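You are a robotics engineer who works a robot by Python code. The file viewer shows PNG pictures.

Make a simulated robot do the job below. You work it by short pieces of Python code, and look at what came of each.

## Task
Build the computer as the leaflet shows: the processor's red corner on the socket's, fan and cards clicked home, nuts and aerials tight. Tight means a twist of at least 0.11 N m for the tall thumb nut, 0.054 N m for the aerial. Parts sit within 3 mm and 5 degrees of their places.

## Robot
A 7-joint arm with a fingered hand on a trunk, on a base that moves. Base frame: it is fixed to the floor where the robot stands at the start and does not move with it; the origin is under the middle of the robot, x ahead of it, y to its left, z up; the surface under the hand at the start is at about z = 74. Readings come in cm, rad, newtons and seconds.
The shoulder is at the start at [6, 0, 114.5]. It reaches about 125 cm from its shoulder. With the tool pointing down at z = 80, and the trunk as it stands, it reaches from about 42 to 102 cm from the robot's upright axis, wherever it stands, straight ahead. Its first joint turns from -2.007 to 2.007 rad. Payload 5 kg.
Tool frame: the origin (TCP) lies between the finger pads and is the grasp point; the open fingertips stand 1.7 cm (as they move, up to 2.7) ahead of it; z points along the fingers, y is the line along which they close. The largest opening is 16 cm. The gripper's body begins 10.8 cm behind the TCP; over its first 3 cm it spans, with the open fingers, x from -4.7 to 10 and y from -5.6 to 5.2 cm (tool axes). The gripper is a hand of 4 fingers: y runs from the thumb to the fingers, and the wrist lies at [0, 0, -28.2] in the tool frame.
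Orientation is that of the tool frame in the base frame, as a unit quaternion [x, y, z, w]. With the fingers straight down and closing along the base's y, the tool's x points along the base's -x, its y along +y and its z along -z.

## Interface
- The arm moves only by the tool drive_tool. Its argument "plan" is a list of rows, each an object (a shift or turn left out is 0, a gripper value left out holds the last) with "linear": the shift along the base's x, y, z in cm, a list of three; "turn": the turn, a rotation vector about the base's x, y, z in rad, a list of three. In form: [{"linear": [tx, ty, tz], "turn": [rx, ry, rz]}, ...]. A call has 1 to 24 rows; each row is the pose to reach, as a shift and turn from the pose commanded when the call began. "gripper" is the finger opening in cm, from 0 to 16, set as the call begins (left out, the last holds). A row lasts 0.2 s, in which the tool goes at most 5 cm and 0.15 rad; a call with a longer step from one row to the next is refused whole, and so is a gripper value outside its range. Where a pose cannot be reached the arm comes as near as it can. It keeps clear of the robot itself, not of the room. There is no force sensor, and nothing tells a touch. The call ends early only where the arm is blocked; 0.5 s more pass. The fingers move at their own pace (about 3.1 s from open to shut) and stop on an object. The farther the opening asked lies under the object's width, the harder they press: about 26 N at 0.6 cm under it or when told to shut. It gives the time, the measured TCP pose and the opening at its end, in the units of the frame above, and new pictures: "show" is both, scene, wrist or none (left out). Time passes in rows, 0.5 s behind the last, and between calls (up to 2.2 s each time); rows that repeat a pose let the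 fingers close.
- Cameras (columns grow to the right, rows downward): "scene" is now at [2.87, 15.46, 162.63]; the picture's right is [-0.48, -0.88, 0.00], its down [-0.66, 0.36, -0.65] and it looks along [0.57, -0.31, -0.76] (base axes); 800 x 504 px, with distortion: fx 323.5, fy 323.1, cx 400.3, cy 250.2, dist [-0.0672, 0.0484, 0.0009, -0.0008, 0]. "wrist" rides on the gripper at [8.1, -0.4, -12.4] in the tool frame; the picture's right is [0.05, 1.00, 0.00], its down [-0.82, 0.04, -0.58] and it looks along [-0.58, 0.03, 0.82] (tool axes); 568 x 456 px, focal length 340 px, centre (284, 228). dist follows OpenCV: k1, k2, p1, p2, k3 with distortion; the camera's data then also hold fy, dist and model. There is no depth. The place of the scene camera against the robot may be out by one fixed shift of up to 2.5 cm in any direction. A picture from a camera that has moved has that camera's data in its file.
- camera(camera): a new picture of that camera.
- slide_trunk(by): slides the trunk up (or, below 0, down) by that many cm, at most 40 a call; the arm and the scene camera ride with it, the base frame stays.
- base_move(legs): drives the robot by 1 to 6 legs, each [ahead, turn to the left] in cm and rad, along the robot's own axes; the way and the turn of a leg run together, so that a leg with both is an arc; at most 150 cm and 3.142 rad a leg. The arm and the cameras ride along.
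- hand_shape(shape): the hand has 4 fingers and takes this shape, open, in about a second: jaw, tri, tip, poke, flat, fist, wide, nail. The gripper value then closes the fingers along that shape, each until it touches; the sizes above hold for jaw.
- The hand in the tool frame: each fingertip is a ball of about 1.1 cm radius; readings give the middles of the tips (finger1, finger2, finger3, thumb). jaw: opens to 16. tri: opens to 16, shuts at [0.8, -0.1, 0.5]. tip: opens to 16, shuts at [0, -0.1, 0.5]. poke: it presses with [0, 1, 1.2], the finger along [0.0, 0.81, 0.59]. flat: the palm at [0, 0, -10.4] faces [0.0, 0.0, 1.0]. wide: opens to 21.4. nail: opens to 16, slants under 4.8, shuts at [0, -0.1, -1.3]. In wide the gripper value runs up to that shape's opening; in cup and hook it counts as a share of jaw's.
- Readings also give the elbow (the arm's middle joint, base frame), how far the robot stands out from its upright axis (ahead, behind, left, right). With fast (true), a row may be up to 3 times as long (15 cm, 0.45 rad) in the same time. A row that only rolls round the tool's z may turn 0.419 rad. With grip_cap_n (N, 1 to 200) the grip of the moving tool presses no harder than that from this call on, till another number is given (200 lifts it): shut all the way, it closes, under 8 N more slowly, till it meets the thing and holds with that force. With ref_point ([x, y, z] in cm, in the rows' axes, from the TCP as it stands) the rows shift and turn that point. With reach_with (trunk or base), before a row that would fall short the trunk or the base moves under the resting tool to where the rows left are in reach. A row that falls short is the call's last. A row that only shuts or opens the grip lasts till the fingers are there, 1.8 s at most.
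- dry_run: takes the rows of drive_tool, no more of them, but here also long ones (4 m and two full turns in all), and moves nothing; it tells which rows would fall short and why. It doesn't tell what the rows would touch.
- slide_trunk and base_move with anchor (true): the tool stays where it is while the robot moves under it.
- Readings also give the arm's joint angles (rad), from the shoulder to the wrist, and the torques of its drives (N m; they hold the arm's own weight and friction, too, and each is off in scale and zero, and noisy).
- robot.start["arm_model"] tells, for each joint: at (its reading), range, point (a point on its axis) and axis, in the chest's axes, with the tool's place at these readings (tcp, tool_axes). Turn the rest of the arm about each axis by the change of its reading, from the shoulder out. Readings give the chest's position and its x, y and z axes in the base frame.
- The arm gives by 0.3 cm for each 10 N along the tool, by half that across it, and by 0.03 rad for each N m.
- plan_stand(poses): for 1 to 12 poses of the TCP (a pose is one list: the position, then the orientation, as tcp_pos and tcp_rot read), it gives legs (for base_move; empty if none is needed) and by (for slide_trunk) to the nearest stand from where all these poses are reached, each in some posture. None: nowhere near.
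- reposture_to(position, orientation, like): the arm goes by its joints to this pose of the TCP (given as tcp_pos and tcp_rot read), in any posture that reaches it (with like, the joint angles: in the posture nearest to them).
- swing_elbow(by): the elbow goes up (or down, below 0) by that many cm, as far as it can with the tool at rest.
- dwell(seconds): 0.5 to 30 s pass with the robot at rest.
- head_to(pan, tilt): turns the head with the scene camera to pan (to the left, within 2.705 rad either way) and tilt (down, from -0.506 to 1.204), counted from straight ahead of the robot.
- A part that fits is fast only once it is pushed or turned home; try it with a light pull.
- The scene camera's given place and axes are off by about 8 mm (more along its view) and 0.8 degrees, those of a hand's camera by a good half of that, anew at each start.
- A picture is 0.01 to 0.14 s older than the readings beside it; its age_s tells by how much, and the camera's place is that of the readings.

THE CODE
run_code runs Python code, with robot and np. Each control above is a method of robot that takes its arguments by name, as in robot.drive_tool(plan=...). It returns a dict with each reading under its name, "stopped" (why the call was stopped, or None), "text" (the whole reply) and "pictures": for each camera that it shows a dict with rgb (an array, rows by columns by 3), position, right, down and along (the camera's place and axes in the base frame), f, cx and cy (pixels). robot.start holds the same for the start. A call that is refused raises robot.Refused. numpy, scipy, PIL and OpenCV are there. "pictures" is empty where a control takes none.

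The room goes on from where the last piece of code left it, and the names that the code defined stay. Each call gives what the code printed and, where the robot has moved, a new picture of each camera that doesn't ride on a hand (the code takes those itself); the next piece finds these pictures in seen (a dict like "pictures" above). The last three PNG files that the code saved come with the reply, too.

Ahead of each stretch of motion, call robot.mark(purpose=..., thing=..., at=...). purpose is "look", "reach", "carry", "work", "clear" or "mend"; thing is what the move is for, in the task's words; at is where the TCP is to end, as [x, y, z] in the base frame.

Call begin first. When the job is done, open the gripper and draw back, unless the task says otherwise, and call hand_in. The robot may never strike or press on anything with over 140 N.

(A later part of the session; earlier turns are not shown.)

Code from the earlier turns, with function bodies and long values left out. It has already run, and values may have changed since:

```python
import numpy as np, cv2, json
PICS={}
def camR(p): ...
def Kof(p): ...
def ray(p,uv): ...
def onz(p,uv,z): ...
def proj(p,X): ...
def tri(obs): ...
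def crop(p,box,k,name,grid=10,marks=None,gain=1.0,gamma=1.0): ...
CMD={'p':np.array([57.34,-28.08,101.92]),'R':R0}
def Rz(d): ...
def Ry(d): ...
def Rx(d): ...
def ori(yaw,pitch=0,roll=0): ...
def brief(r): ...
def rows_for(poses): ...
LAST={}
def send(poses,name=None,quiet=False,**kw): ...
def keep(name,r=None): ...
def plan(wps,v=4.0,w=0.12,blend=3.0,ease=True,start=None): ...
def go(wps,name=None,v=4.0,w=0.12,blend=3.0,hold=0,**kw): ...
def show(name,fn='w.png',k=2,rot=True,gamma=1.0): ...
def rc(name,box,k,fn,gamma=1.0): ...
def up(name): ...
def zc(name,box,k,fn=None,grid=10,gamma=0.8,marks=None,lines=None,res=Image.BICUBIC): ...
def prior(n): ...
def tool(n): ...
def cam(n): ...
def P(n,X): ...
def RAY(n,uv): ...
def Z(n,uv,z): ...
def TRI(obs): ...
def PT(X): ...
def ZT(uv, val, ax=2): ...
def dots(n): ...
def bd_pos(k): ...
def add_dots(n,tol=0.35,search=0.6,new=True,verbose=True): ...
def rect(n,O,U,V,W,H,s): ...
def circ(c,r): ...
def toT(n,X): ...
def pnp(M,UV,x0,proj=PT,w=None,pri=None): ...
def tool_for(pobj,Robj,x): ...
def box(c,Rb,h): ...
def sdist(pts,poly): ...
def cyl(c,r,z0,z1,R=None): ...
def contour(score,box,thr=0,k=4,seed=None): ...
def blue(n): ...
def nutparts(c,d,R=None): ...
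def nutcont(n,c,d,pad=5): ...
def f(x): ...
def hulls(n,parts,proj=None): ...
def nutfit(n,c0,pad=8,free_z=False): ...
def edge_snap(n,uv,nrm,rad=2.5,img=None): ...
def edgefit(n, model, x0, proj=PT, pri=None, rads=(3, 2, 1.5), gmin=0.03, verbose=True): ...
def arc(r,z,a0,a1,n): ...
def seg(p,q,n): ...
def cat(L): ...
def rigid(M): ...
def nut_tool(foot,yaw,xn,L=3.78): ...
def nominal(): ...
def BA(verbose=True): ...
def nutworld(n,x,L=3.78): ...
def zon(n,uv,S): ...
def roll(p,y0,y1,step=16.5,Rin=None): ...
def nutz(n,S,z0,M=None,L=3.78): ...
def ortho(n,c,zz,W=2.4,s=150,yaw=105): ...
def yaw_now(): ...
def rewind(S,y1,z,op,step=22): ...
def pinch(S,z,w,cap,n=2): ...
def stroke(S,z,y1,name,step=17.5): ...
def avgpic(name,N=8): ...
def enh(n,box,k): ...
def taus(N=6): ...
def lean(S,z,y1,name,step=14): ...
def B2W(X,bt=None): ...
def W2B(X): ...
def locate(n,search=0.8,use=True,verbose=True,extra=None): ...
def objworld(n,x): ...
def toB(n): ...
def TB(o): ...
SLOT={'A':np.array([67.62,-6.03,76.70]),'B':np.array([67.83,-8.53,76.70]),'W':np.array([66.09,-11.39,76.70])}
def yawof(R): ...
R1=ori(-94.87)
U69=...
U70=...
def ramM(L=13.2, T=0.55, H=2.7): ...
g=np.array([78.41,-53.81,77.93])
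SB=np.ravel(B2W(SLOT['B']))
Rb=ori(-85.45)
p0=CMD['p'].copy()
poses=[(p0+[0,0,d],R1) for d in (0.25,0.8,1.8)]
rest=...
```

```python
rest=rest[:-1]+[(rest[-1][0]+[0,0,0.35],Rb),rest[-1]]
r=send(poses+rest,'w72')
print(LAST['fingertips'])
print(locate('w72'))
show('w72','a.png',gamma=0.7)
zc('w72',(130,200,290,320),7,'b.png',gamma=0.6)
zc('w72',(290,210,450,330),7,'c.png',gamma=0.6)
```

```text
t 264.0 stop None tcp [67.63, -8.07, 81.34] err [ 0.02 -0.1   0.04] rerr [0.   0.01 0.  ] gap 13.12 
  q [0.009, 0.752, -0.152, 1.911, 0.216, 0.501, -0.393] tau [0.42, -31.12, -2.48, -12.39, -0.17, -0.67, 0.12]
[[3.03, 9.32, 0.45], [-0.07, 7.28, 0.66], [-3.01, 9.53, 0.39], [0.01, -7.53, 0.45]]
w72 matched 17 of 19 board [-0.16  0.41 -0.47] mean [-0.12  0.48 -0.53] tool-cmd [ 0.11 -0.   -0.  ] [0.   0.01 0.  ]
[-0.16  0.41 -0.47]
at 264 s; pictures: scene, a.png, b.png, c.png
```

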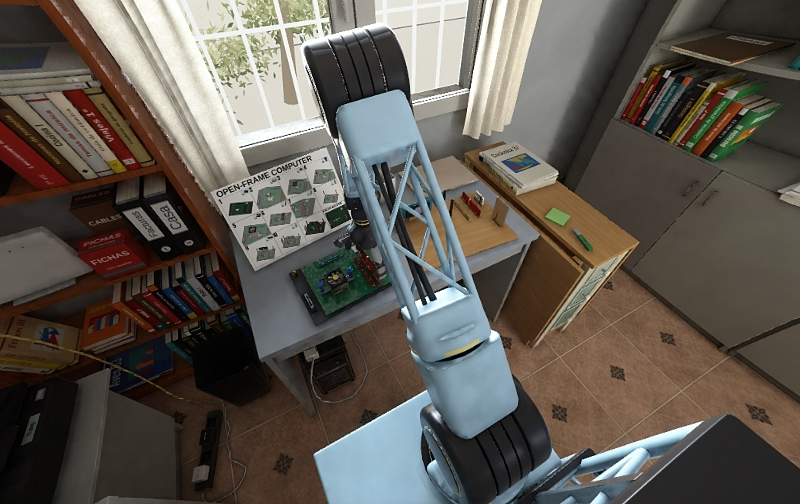

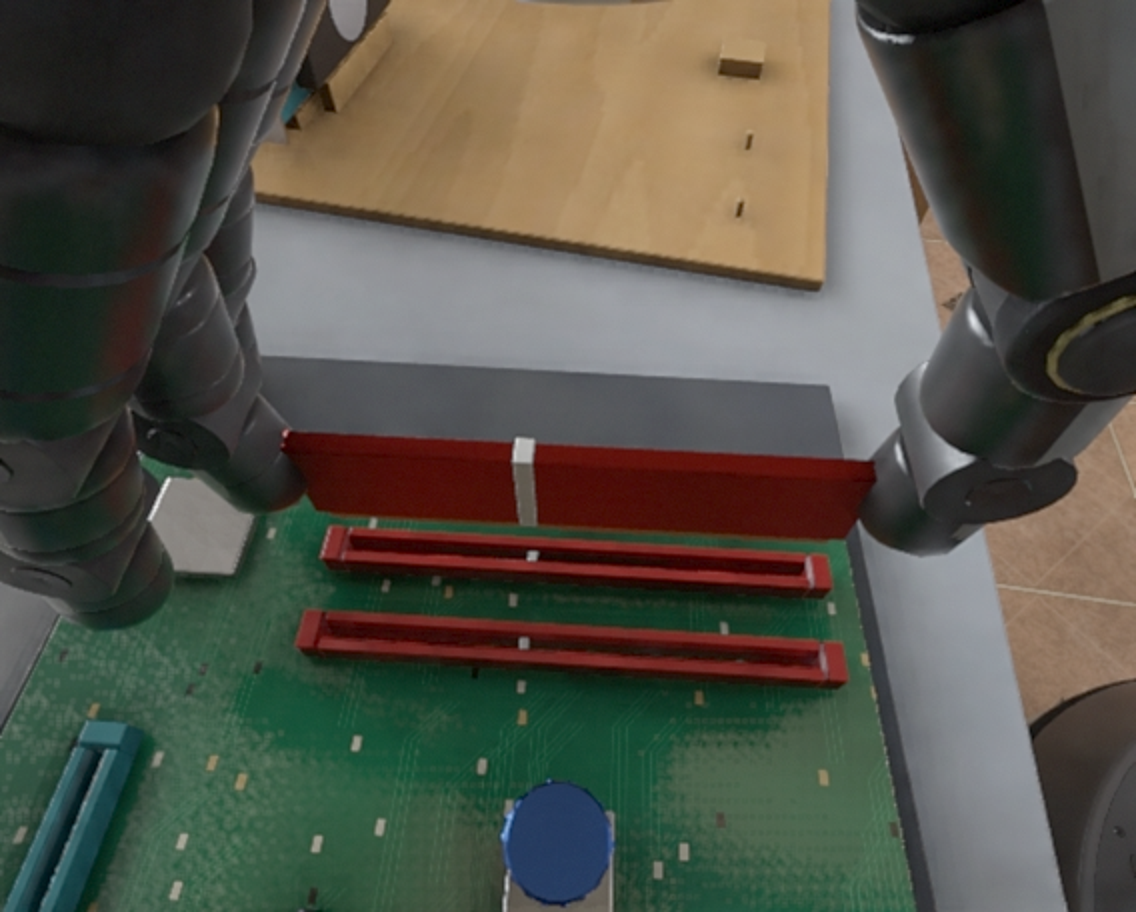

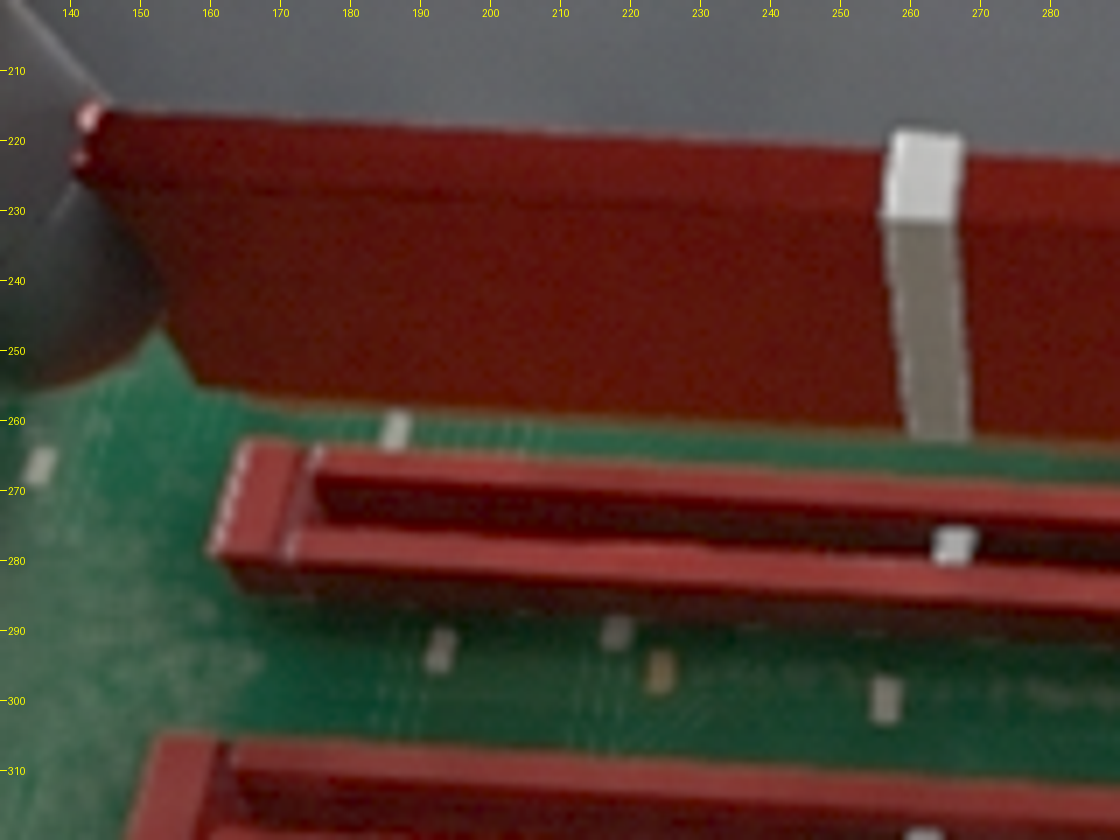

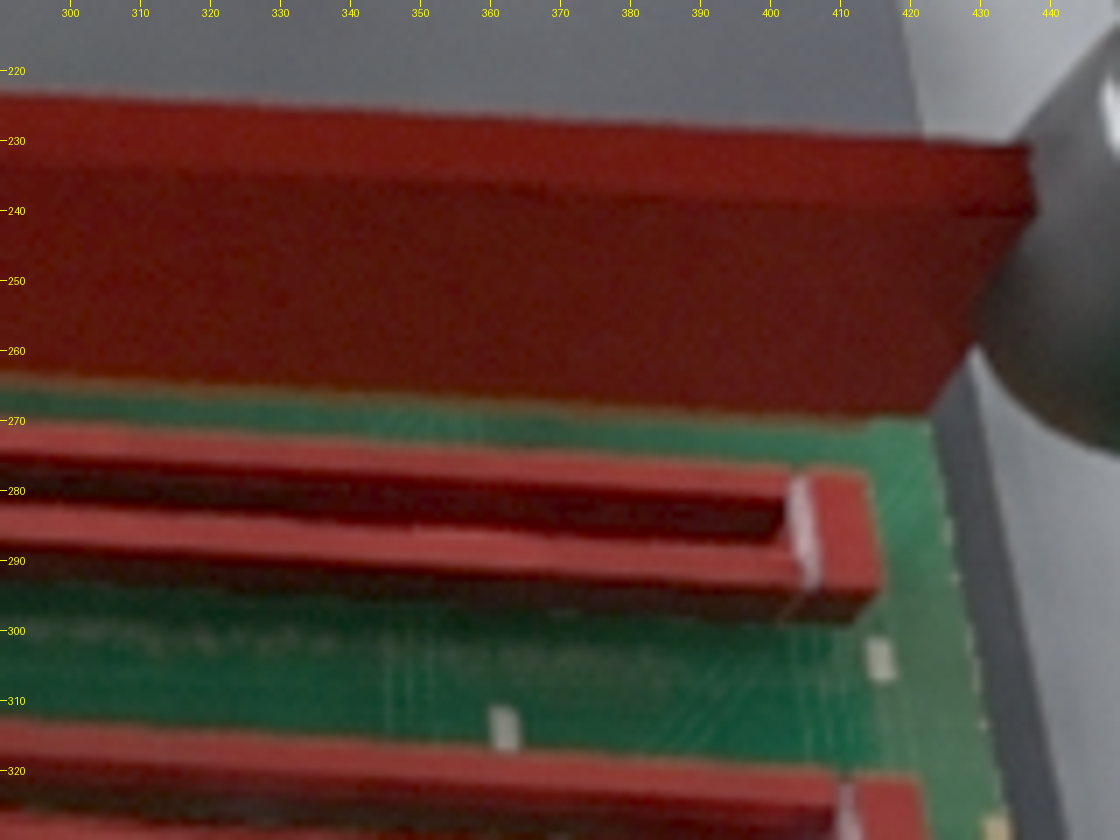

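```python
from scipy.spatial.transform import Rotation as Rot
def slotM(L,W,H=0.8):
    return np.array([[-W/2,L/2,0],[W/2,L/2,0],[-W/2,-L/2,0],[W/2,-L/2,0],[W/2,L/2,H],[W/2,-L/2,H]])
Ms=slotM(14.16,1.02)
pri=np.array([9,9,9,0.01,0.005,0.02])
try:
    xs=pnp(Ms,np.array([(165,262.7),(159.8,279),(413.4,277),(416,294),(164.5,284.7),(412,298.8)]),np.array([0,0,4.6,0,0,0]),pri=pri)
except Exception as e: print(e)
print('by map',toT('w72',np.ravel(B2W(SLOT['B']))))
xh=pnp(Ms[[1,3,4,5]],np.array([(148.8,259.5),(428.8,274.7),(153.5,266.8),(423.7,281.7)]),np.array([0,0,2.5,0,0,0]),pri=pri)
for zz in (2.4,2.5,2.6):
    print(zz,ZT((158.8,255),zz),ZT((420.7,270),zz),'|',ZT((158,255),zz),ZT((422.7,269.5),zz))
zc('w71',(130,200,290,290),7,'b.png',gamma=0.6)
zc('w71',(290,210,450,300),7,'c.png',gamma=0.6)
```

```text
pos [-0.12 -0.01  4.67] rot deg [ 0.14 -0.07  0.07] sd [0.01 0.03 0.02] [0.52 0.28 0.26] res 0.6
by map [-0.06 -0.05  4.6 ]
pos [-0.23 -0.    2.64] rot deg [ 0.07  0.   -0.09] sd [0.01 0.03 0.02] [0.53 0.28 0.29] res 0.21
2.4 [0.13 6.52 2.4 ] [ 0.15 -6.61  2.4 ] | [0.14 6.56 2.4 ] [ 0.12 -6.72  2.4 ]
2.5 [0.08 6.57 2.5 ] [ 0.1  -6.66  2.5 ] | [0.08 6.61 2.5 ] [ 0.06 -6.76  2.5 ]
2.6 [0.02 6.61 2.6 ] [ 0.04 -6.7   2.6 ] | [0.03 6.65 2.6 ] [ 0.01 -6.8   2.6 ]
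at 264 s; pictures: b.png, c.png
```

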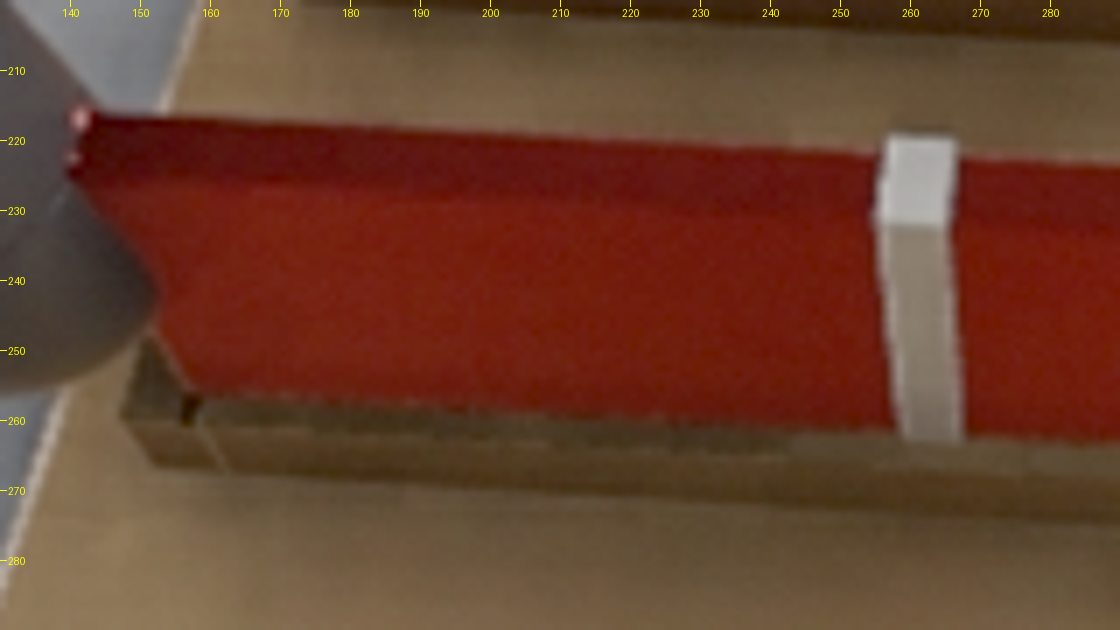

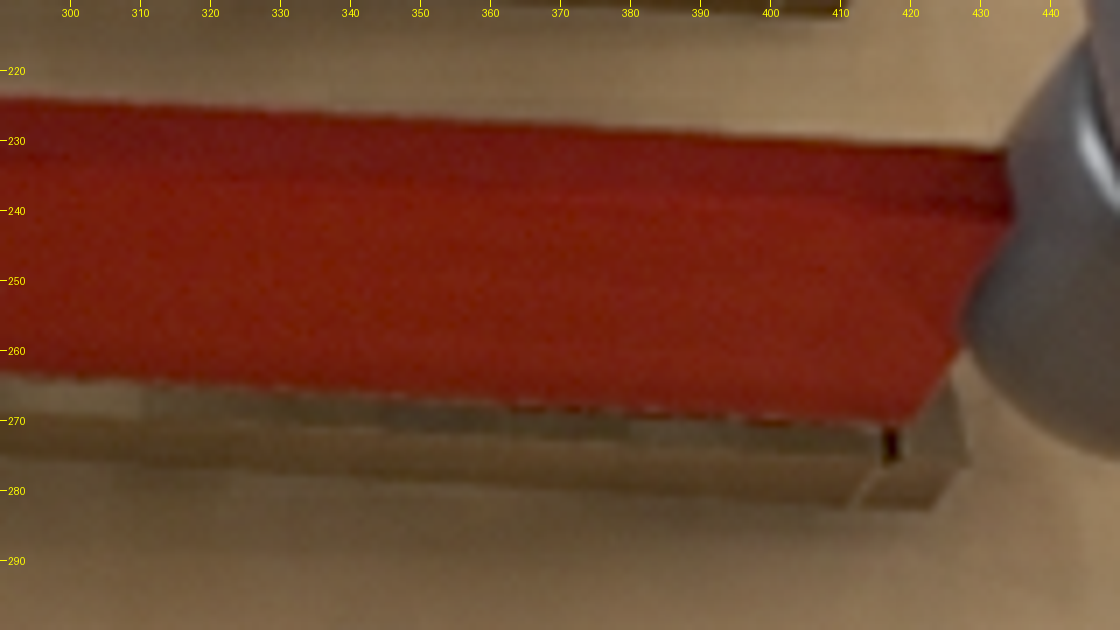

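```python
d=CMD['R'].apply([0.13,0.065,0]); print(d)
Rb=ori(-85.6)
p1=CMD['p']+d+[0,0,-1.35]
r=send([(CMD['p']+d+[0,0,-0.6],Rb),(p1+[0,0,0.15],Rb),(p1,Rb)],'w73')
T0=taus(); print(T0)
zc('w73',(130,230,290,300),7,'b.png',gamma=0.6)
zc('w73',(290,240,450,310),7,'c.png',gamma=0.6)
```

```text
[0.05 0.13 0.  ]
t 265.1 stop None tcp [67.64, -7.89, 79.92] err [-0.02 -0.05 -0.03] rerr [-0. -0.  0.] gap 13.12 
  q [0.009, 0.771, -0.147, 1.913, 0.22, 0.469, -0.391] tau [0.49, -30.73, -2.57, -12.6, -0.24, -0.51, 0.11]
tau7 [0.17 0.12 0.15 0.2  0.15 0.15] mean [  0.28 -30.69  -2.82 -12.32  -0.2   -0.62   0.16]
[  0.28 -30.69  -2.82 -12.32  -0.2   -0.62   0.16]
at 268 s; pictures: scene, b.png, c.png
```

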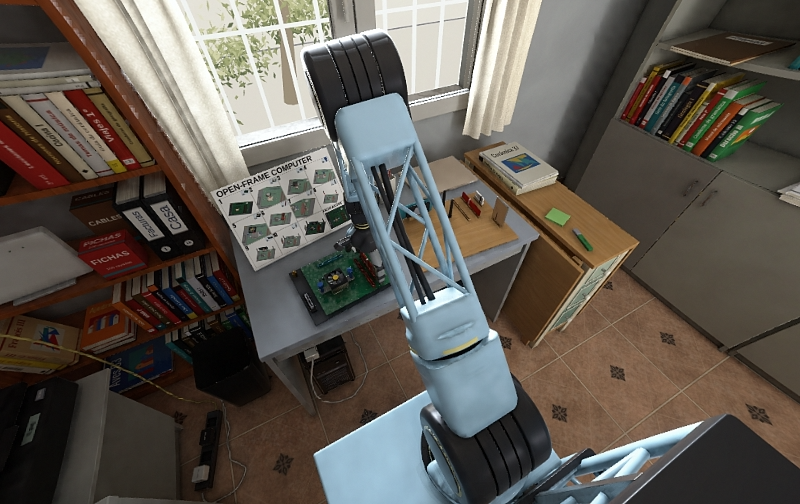

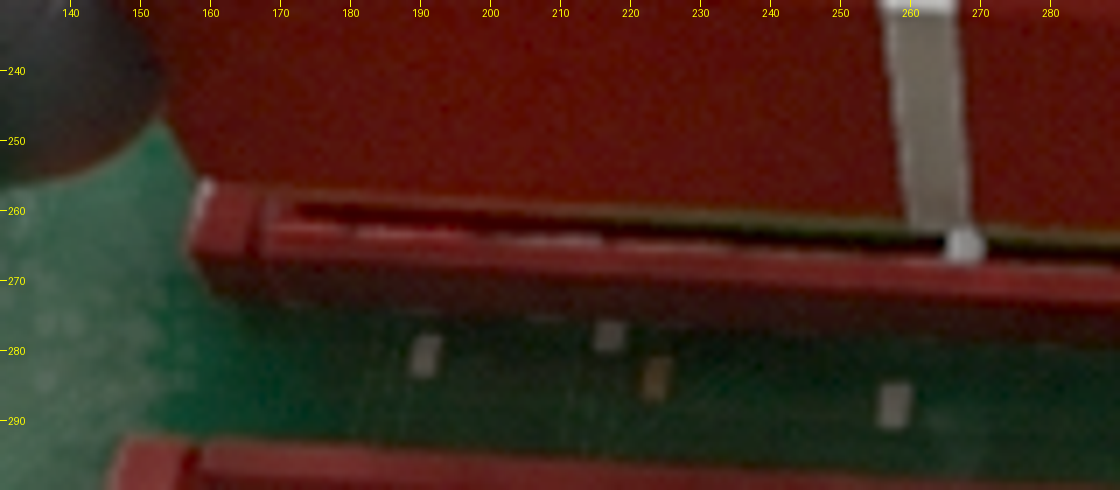

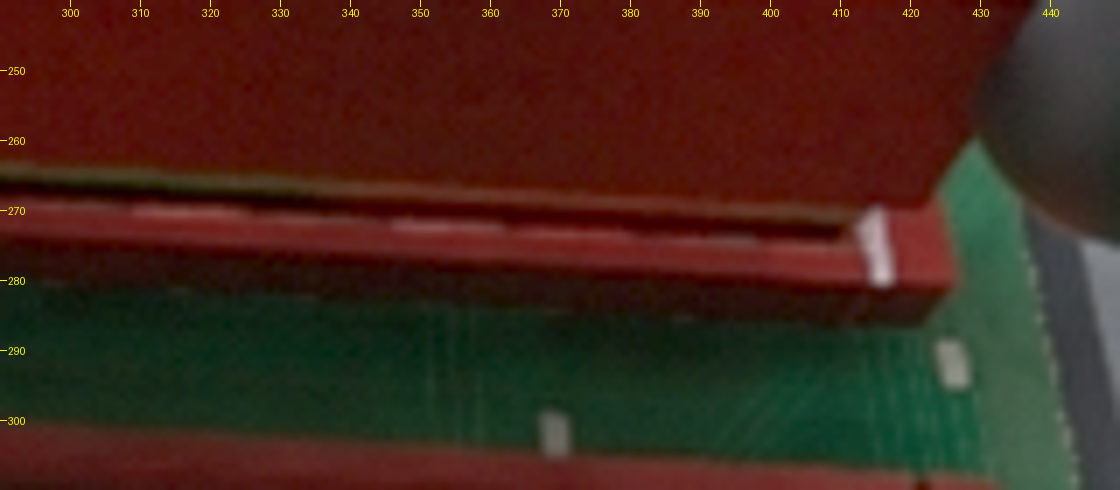

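```python
xs=pnp(Ms[[1,3,4,5]],np.array([(156.5,265.7),(427,281),(160.8,272.3),(422.3,286.8)]),np.array([0,0,3.2,0,0,0]),pri=pri)
locate('w73'); print('by map',toT('w73',np.ravel(B2W(SLOT['B']))))
```

```text
pos [-0.27 -0.17  3.35] rot deg [ 0.06 -0.05 -0.04] sd [0.02 0.03 0.03] [0.53 0.28 0.28] res 0.37
w73 matched 15 of 19 board [-0.19  0.49 -0.56] mean [-0.13  0.48 -0.53] tool-cmd [0.11 0.04 0.04] [-0. -0.  0.]
by map [-0.21 -0.17  3.29]
at 268 s; pictures: none, as the robot has not moved
```

```python
d=CMD['R'].apply([-0.01,-0.08,0])
p1=CMD['p']+d
r=send([(p1+[0,0,-0.15],Rb),(p1+[0,0,-0.45],Rb),(p1+[0,0,-0.75],Rb)],'w74')
print(LAST['fingertips'])
zc('w74',(130,200,290,300),7,'b.png',gamma=0.6)
zc('w74',(290,210,450,310),7,'c.png',gamma=0.6)
```

```text
t 269.0 stop None tcp [67.71, -7.84, 79.43] err [0.13 0.01 0.23] rerr [-0. -0.  0.] gap 13.05 
  q [0.01, 0.78, -0.145, 1.913, 0.222, 0.461, -0.393] tau [-0.42, -27.32, -1.61, -11.08, -0.12, -0.96, 0.25]
[[3.03, 9.32, 0.45], [-0.07, 7.28, 0.66], [-3.01, 9.53, 0.39], [0.01, -7.53, 0.45]]
at 269 s; pictures: scene, b.png, c.png
```

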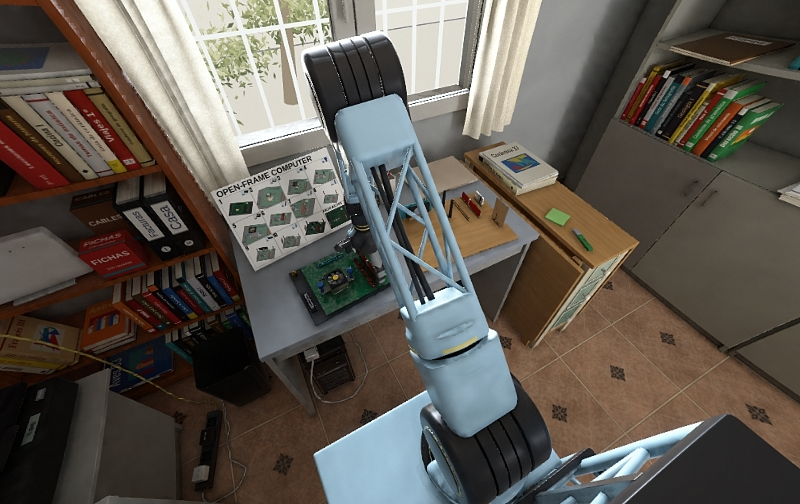

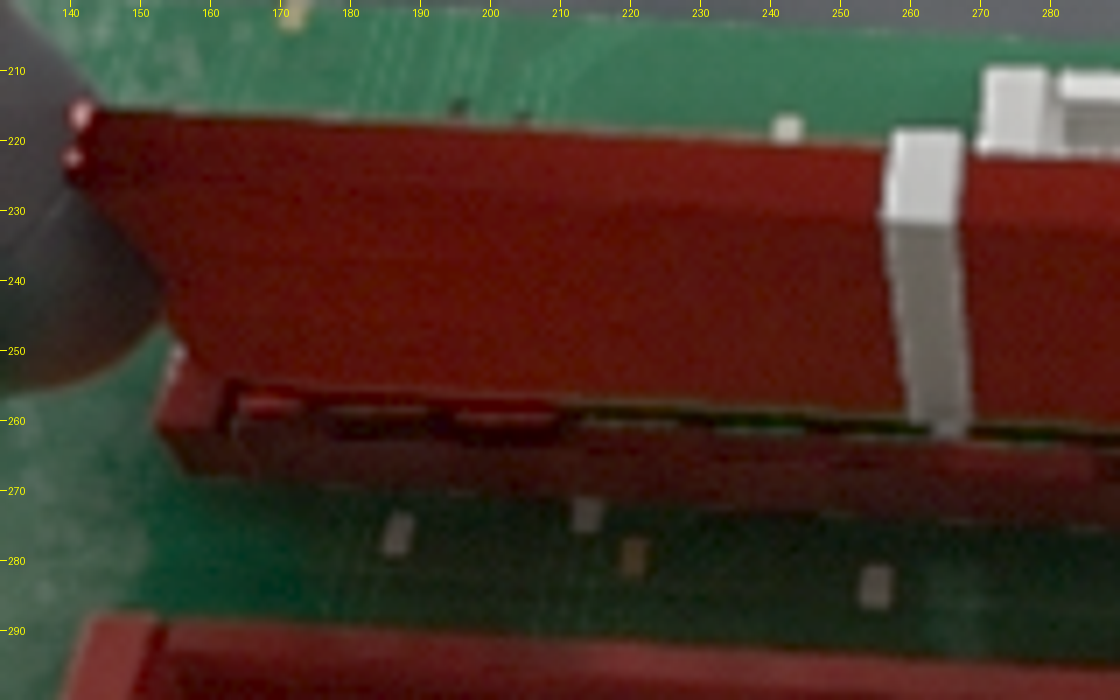

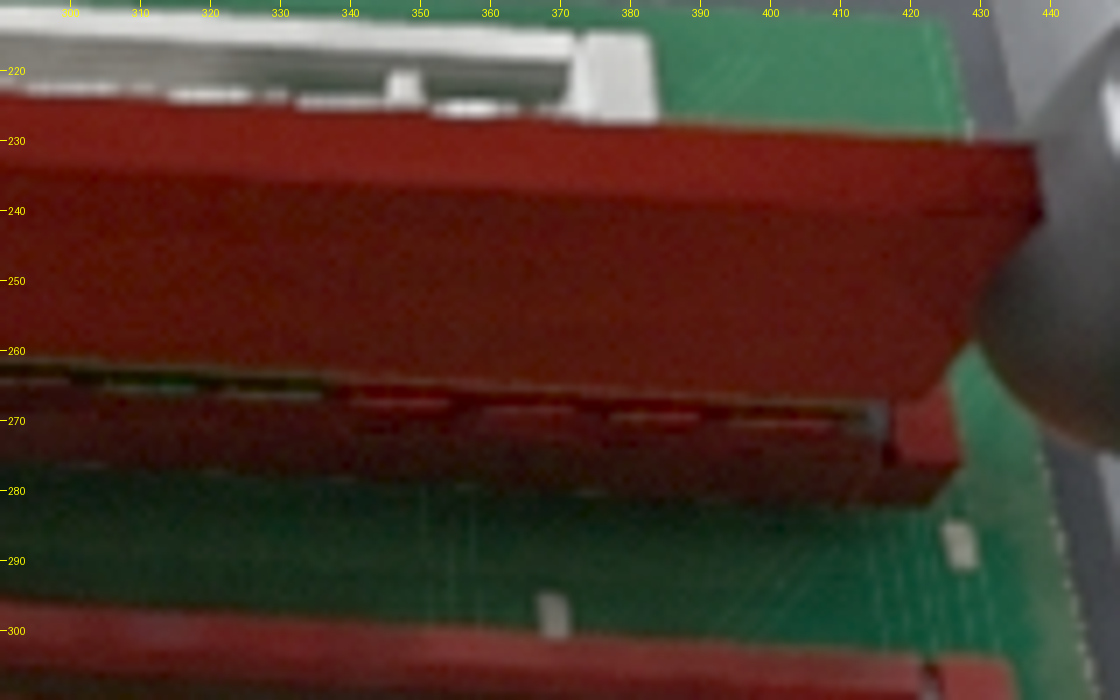

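```python
xs=pnp(Ms[[1,3,4,5]],np.array([(151.8,261),(427.3,276.3),(156.8,267.7),(422.5,282.7)]),np.array([0,0,3.0,0,0,0]),pri=pri)
locate('w74'); print('by map',toT('w74',np.ravel(B2W(SLOT['B']))))
for zz in (2.4,2.5,2.6):
    print(zz,ZT((158.5,253),zz),ZT((421.7,267),zz))
def redge(n,u0,u1,v0,v1):
    im=np.rot90(PICS[n]['rgb'],2).astype(float)
    return im[v0:v1,u0:u1].mean(1)
for n in ['w71','w72','w73','w74']:
    print(n); print(np.round(redge(n,360,368,258,284).T).astype(int))
```

```text
pos [-0.32 -0.04  2.94] rot deg [ 0.18 -0.05  0.04] sd [0.01 0.03 0.02] [0.53 0.28 0.28] res 0.28
w74 matched 15 of 19 board [-0.05  0.45 -0.59] mean [-0.12  0.48 -0.54] tool-cmd [0.09 0.07 0.31] [-0.   -0.    0.01]
by map [-0.23 -0.06  2.81]
2.4 [0.02 6.57 2.4 ] [-0.02 -6.69  2.4 ]
2.5 [-0.04  6.62  2.5 ] [-0.07 -6.73  2.5 ]
2.6 [-0.09  6.66  2.6 ] [-0.13 -6.78  2.6 ]
w71
[[71 72 72 70 69 65 63 60 58 53 37 34 32 33 41 48 47 45 43 40 38 41 50 50
  50 50]
 [ 8  9  8  8  8  7  7  7  9 15 13 19 21 22 26 31 28 27 25 23 22 25 33 33
  33 33]
 [ 2  3  2  2  3  2  2  2  3  7  4  9 10  9 12 15 12 11 10  8  8 11 18 17
  17 17]]
w72
[[ 41  41  41  41  41  41  42  40  40  47  43  31  19  17  19  31  63  91
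  101  98  74  46  33  29  27  27]
 [  4   4   4   4   4   4   6   5   9  23  32  35  36  38  36  30  32  29
   23  22  12   1   0   2   2   1]
 [  2   2   2   2   2   1   2   0   1  10  16  20  21  23  21  17  22  22
   20  20  11   0   0   1   1   1]]
w73
[[34 34 33 33 34 34 34 35 40 55 54 34 23 29 53 71 66 63 57 37 20 14 12 12
  10  7]
 [ 4  4  4  4  4  4  4  3  4 14 15  3  0  1 10 18 10 10 12  4  1  3  3  4
   3  4]
 [ 2  2  2  1  2  2  1  0  0  8  9  0  0  0  9 16  8  8 10  2  0  1  2  2
   1  1]]
w74
[[36 36 36 37 37 37 40 42 28 26 36 32 28 26 21 16 12 10 10 10  8  7  5  3
   3  2]
 [ 5  5  5  5  5  5  8 12  2  0  9  4  3  4  3  3  3  3  4  3  2  3  5  5
   6  6]
 [ 2  2  1  2  1  1  4  8  0  0  7  3  2  3  2  2  2  2  2  1  1  2  2  2
   3  3]]
at 269 s; pictures: none, as the robot has not moved
```

```python
robot.mark(purpose='work',thing='first RAM stick',at=[67.6,-7.95,79.1])
d=CMD['R'].apply([-0.11,0.0,0])
p1=CMD['p']+d
r=send([(p1+[0,0,-0.1],Rb),(p1+[0,0,-0.45],Rb),(p1+[0,0,-0.8],Rb),(p1+[0,0,-1.1],Rb)],'w75')
print(LAST['fingertips'])
zc('w75',(130,200,290,300),7,'b.png',gamma=0.6)
zc('w75',(290,210,450,310),7,'c.png',gamma=0.6)
```

```text
t 270.1 stop None tcp [67.8, -7.86, 78.71] err [0.21 0.1  0.61] rerr [-0.   -0.01  0.  ] gap 12.93 
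  q [0.016, 0.792, -0.14, 1.911, 0.223, 0.447, -0.396] tau [-0.31, -22.37, -1.26, -7.45, -0.2, -0.37, 0.25]
[[3.03, 9.32, 0.45], [0.03, 7.22, 0.59], [-3.01, 9.53, 0.39], [0.0, -7.41, 0.39]]
at 270 s; pictures: scene, b.png, c.png
```

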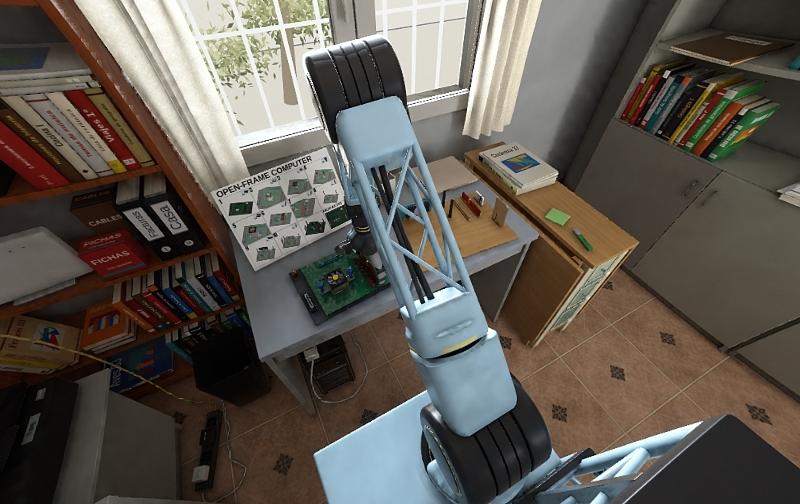

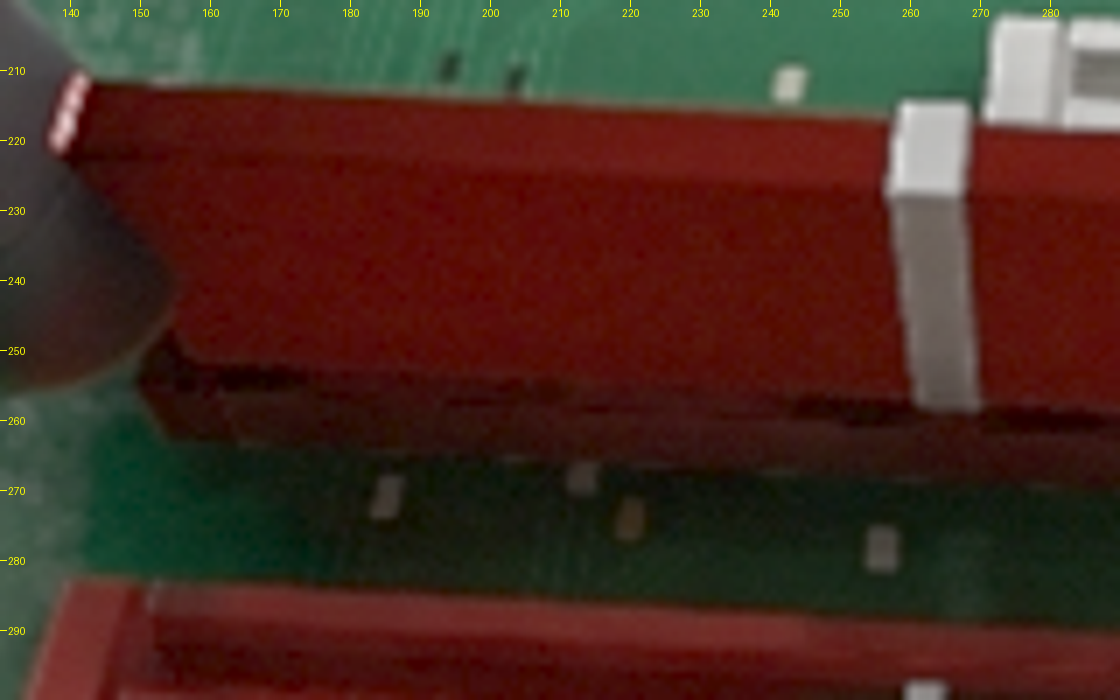

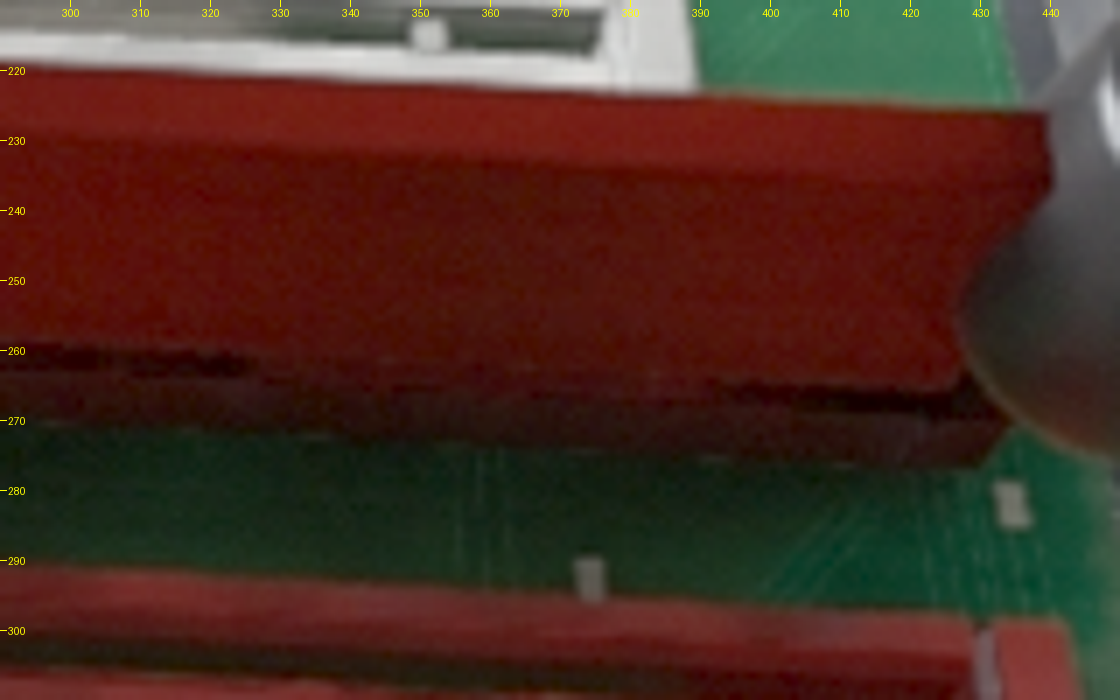

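```python
xs=pnp(Ms[[1,3,4,5]],np.array([(149.3,255),(433.5,270.3),(154,262.7),(429.7,277)]),np.array([0,0,2.3,0,0,0]),pri=pri)
locate('w75'); print('by map',toT('w75',np.ravel(B2W(SLOT['B']))))
for zz in (2.1,2.2,2.3):
    print(zz,ZT((157.5,251.3),zz),ZT((425,265.5),zz))
for zz in (-0.6,-0.5,-0.4):
    print(zz,ZT((141.3,211.3),zz),ZT((137.7,221.2),zz))
for zz in (-0.25,):
    print(zz,ZT((143.7,215.6),zz),ZT((140.3,225),zz))
for n in ['w71','w75']:
    print(n); print(np.round(redge(n,400,412,256,286).T).astype(int))
```

```text
pos [-0.29 -0.12  2.25] rot deg [ 0.35 -0.   -0.03] sd [0.01 0.03 0.02] [0.53 0.28 0.29] res 1.0
w75 matched 15 of 20 board [-0.07  0.53 -0.54] mean [-0.12  0.48 -0.54] tool-cmd [0.17 0.14 0.67] [-0.   -0.01  0.  ]
by map [-0.19 -0.15  2.07]
2.1 [0.09 6.51 2.1 ] [ 0.05 -6.74  2.1 ]
2.2 [0.04 6.56 2.2 ] [-0.   -6.78  2.2 ]
2.3 [-0.02  6.6   2.3 ] [-0.06 -6.83  2.3 ]
-0.6 [-0.37  6.54 -0.6 ] [ 0.17  6.53 -0.6 ]
-0.5 [-0.44  6.59 -0.5 ] [ 0.11  6.59 -0.5 ]
-0.4 [-0.51  6.65 -0.4 ] [ 0.04  6.65 -0.4 ]
-0.25 [-0.39  6.55 -0.25] [ 0.13  6.55 -0.25]
w71
[[73 73 73 73 73 73 73 72 70 68 65 63 60 56 43 35 32 32 36 46 45 44 42 40
  38 37 43 47 50 50]
 [ 9  8  9 10 10 10 10 10  9  8  8  8  9 14 14 18 20 20 22 30 27 26 25 23
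  22 22 28 34 35 35]
 [ 3  2  3  3  4  4  4  4  4  2  2  2  3  6  6  8  9  8  9 15 12 11 10  9
   9  9 15 19 20 20]]
w75
[[40 40 39 38 36 35 35 33 28 16 10  9 11 15 14 13 13 12 10  8  7  3  3  4
   4  4  4  4  4  5]
 [ 4  4  4  3  3  3  3  4  6  1  0  1  2  4  4  2  3  3  3  4  7  7  7  8
   9 11 12 14 16 18]
 [ 2  2  2  2  1  1  1  2  4  0  0  0  1  2  2  1  2  2  1  1  4  2  2  3
   4  5  6  6  7  8]]
at 270 s; pictures: none, as the robot has not moved
```

```python
p1=CMD['p']+CMD['R'].apply([-0.03,-0.03,0])
r=send([(p1+[0,0,-0.35],Rb),(p1+[0,0,-0.65],Rb)],'w76')
print(LAST['fingertips'])
zc('w76',(120,200,290,300),7,'b.png',gamma=0.6)
zc('w76',(290,210,460,310),7,'c.png',gamma=0.6)
```

```text
t 270.9 stop None tcp [67.58, -7.93, 78.31] err [0.02 0.06 0.86] rerr [-0.   -0.01  0.  ] gap 12.93 
  q [0.019, 0.801, -0.136, 1.909, 0.223, 0.442, -0.396] tau [0.63, -20.8, -1.04, -6.12, -0.18, -0.41, 0.15]
[[3.03, 9.32, 0.45], [-0.02, 7.24, 0.6], [-3.01, 9.53, 0.39], [0.0, -7.41, 0.39]]
at 271 s; pictures: scene, b.png, c.png
```

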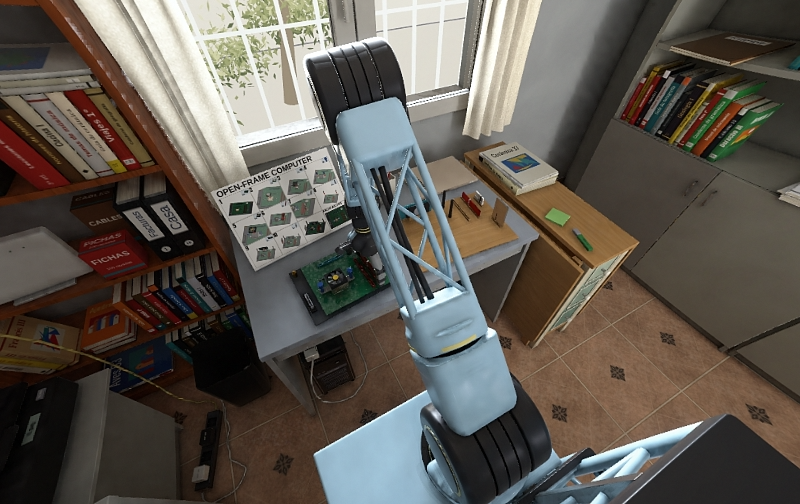

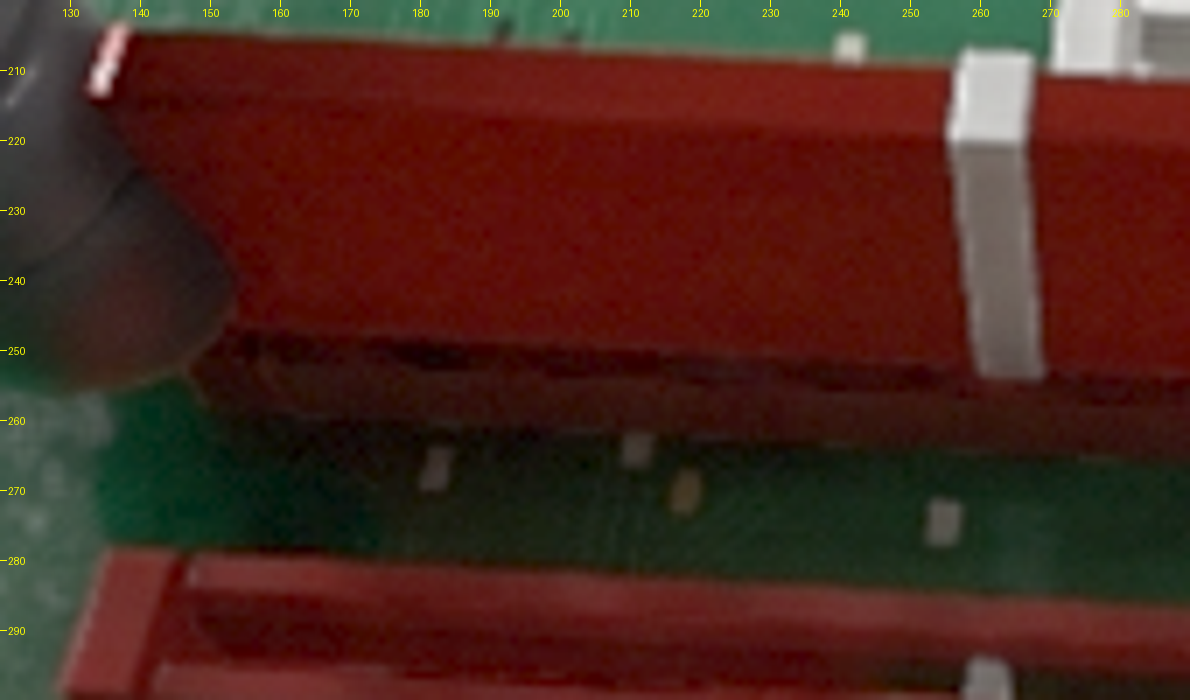

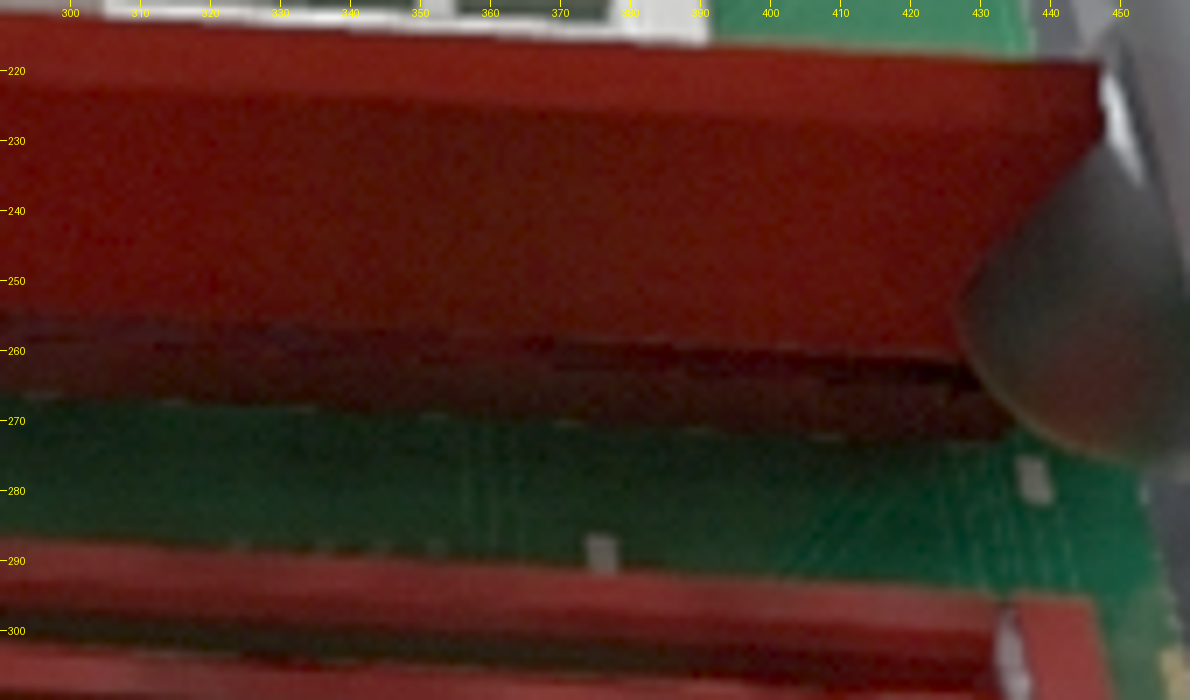

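```python
p1=CMD['p'].copy()
r=send([(p1+[0,0,0.5],Rb),(p1+[0,0,0.82],Rb)],'w77')
p1=CMD['p'].copy()
r=send([(p1,Rb),(p1+[0,0,0.2],Rb),(p1+[0,0,0.45],Rb),(p1+[0,0,0.6],Rb)],'w78',grip_cap_n=3)
print(LAST['fingertips'])
zc('w77',(120,190,460,310),3,'a.png',gamma=0.6)
zc('w78',(120,200,290,300),7,'b.png',gamma=0.6)
zc('w78',(290,210,460,310),7,'c.png',gamma=0.6)
```

```text
t 271.4 stop None tcp [67.67, -7.89, 78.38] err [0.11 0.1  0.11] rerr [-0.   -0.01  0.  ] gap 12.96 
  q [0.019, 0.798, -0.136, 1.913, 0.223, 0.442, -0.396] tau [0.54, -28.7, -1.82, -8.85, -0.3, 0.07, 0.17]
t 272.7 stop None tcp [67.51, -8.08, 78.74] err [-0.05 -0.09 -0.13] rerr [-0.  0.  0.] gap 13.56 
  q [0.017, 0.791, -0.14, 1.913, 0.22, 0.452, -0.394] tau [0.51, -31.42, -4.28, -11.29, -0.4, -0.05, 0.23]
[[3.03, 10.1, 0.23], [-0.01, 7.65, 0.65], [-3.01, 9.99, 0.14], [0.11, -7.58, 0.36]]
at 273 s; pictures: scene, a.png, b.png, c.png
```

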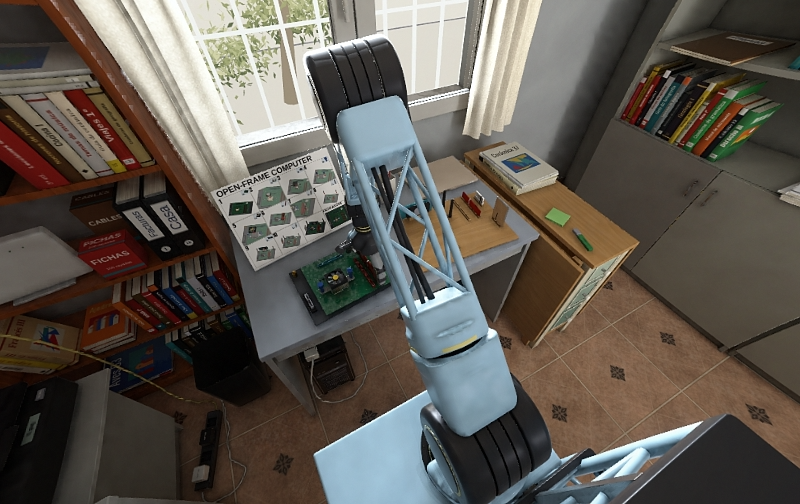

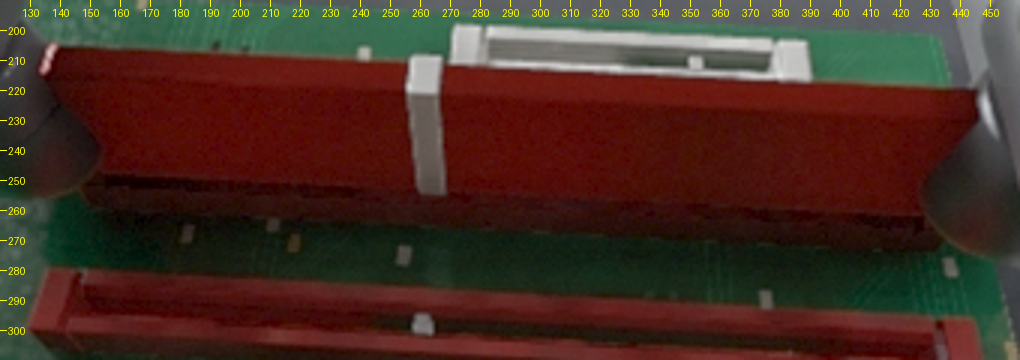

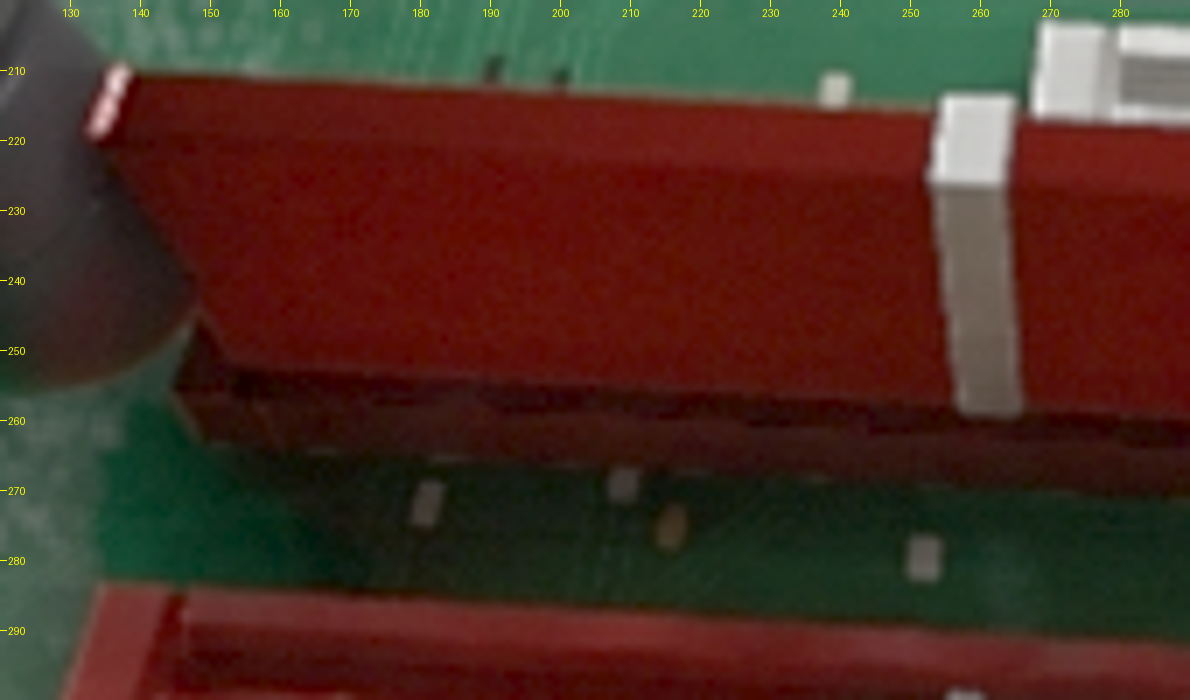

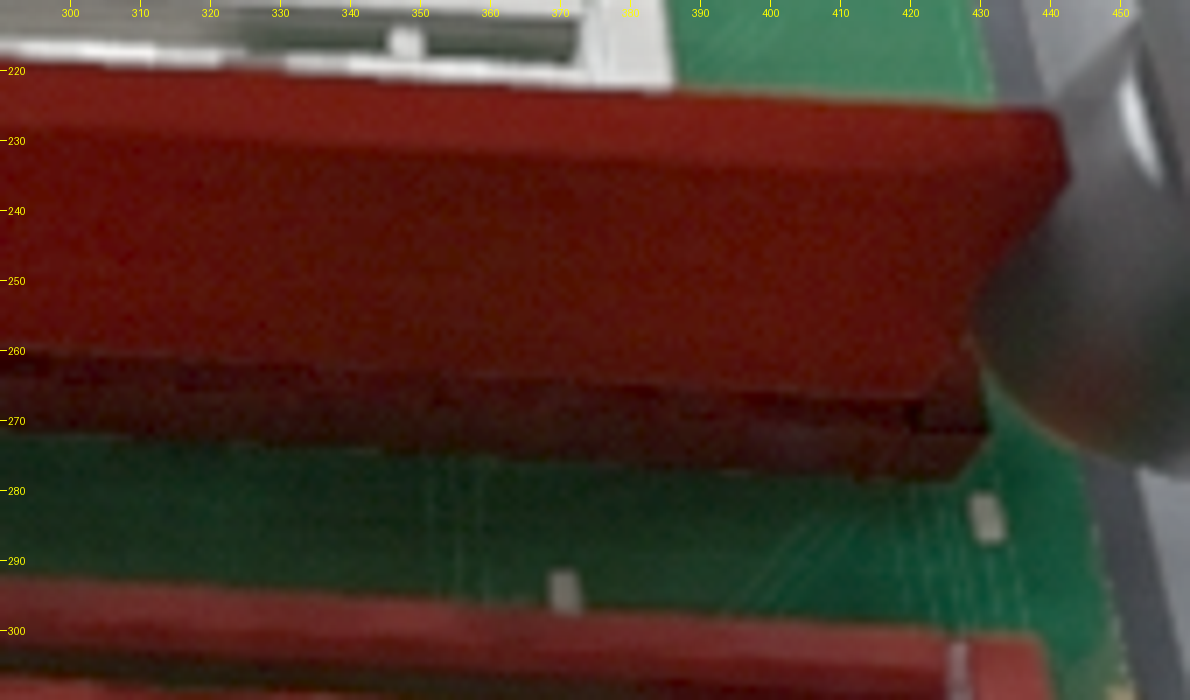

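```python
p1=CMD['p'].copy()
r=send([(p1,Rb),(p1,Rb),(p1+[0,0,0.15],Rb),(p1+[0,0,0.3],Rb)],'w79',grip_cap_n=7)
print(LAST['fingertips'])
zc('w79',(120,200,290,300),7,'b.png',gamma=0.6)
zc('w79',(290,210,460,310),7,'c.png',gamma=0.6)
```

```text
t 273.9 stop None tcp [67.5, -8.0, 79.09] err [-0.06 -0.01 -0.08] rerr [-0.  0.  0.] gap 13.58 
  q [0.016, 0.787, -0.141, 1.911, 0.218, 0.457, -0.393] tau [0.76, -33.62, -3.39, -12.53, -0.23, -0.32, 0.19]
[[3.04, 9.55, 0.45], [0.05, 7.53, 0.71], [-2.94, 9.54, 0.42], [0.0, -7.5, 0.48]]
at 274 s; pictures: scene, b.png, c.png
```

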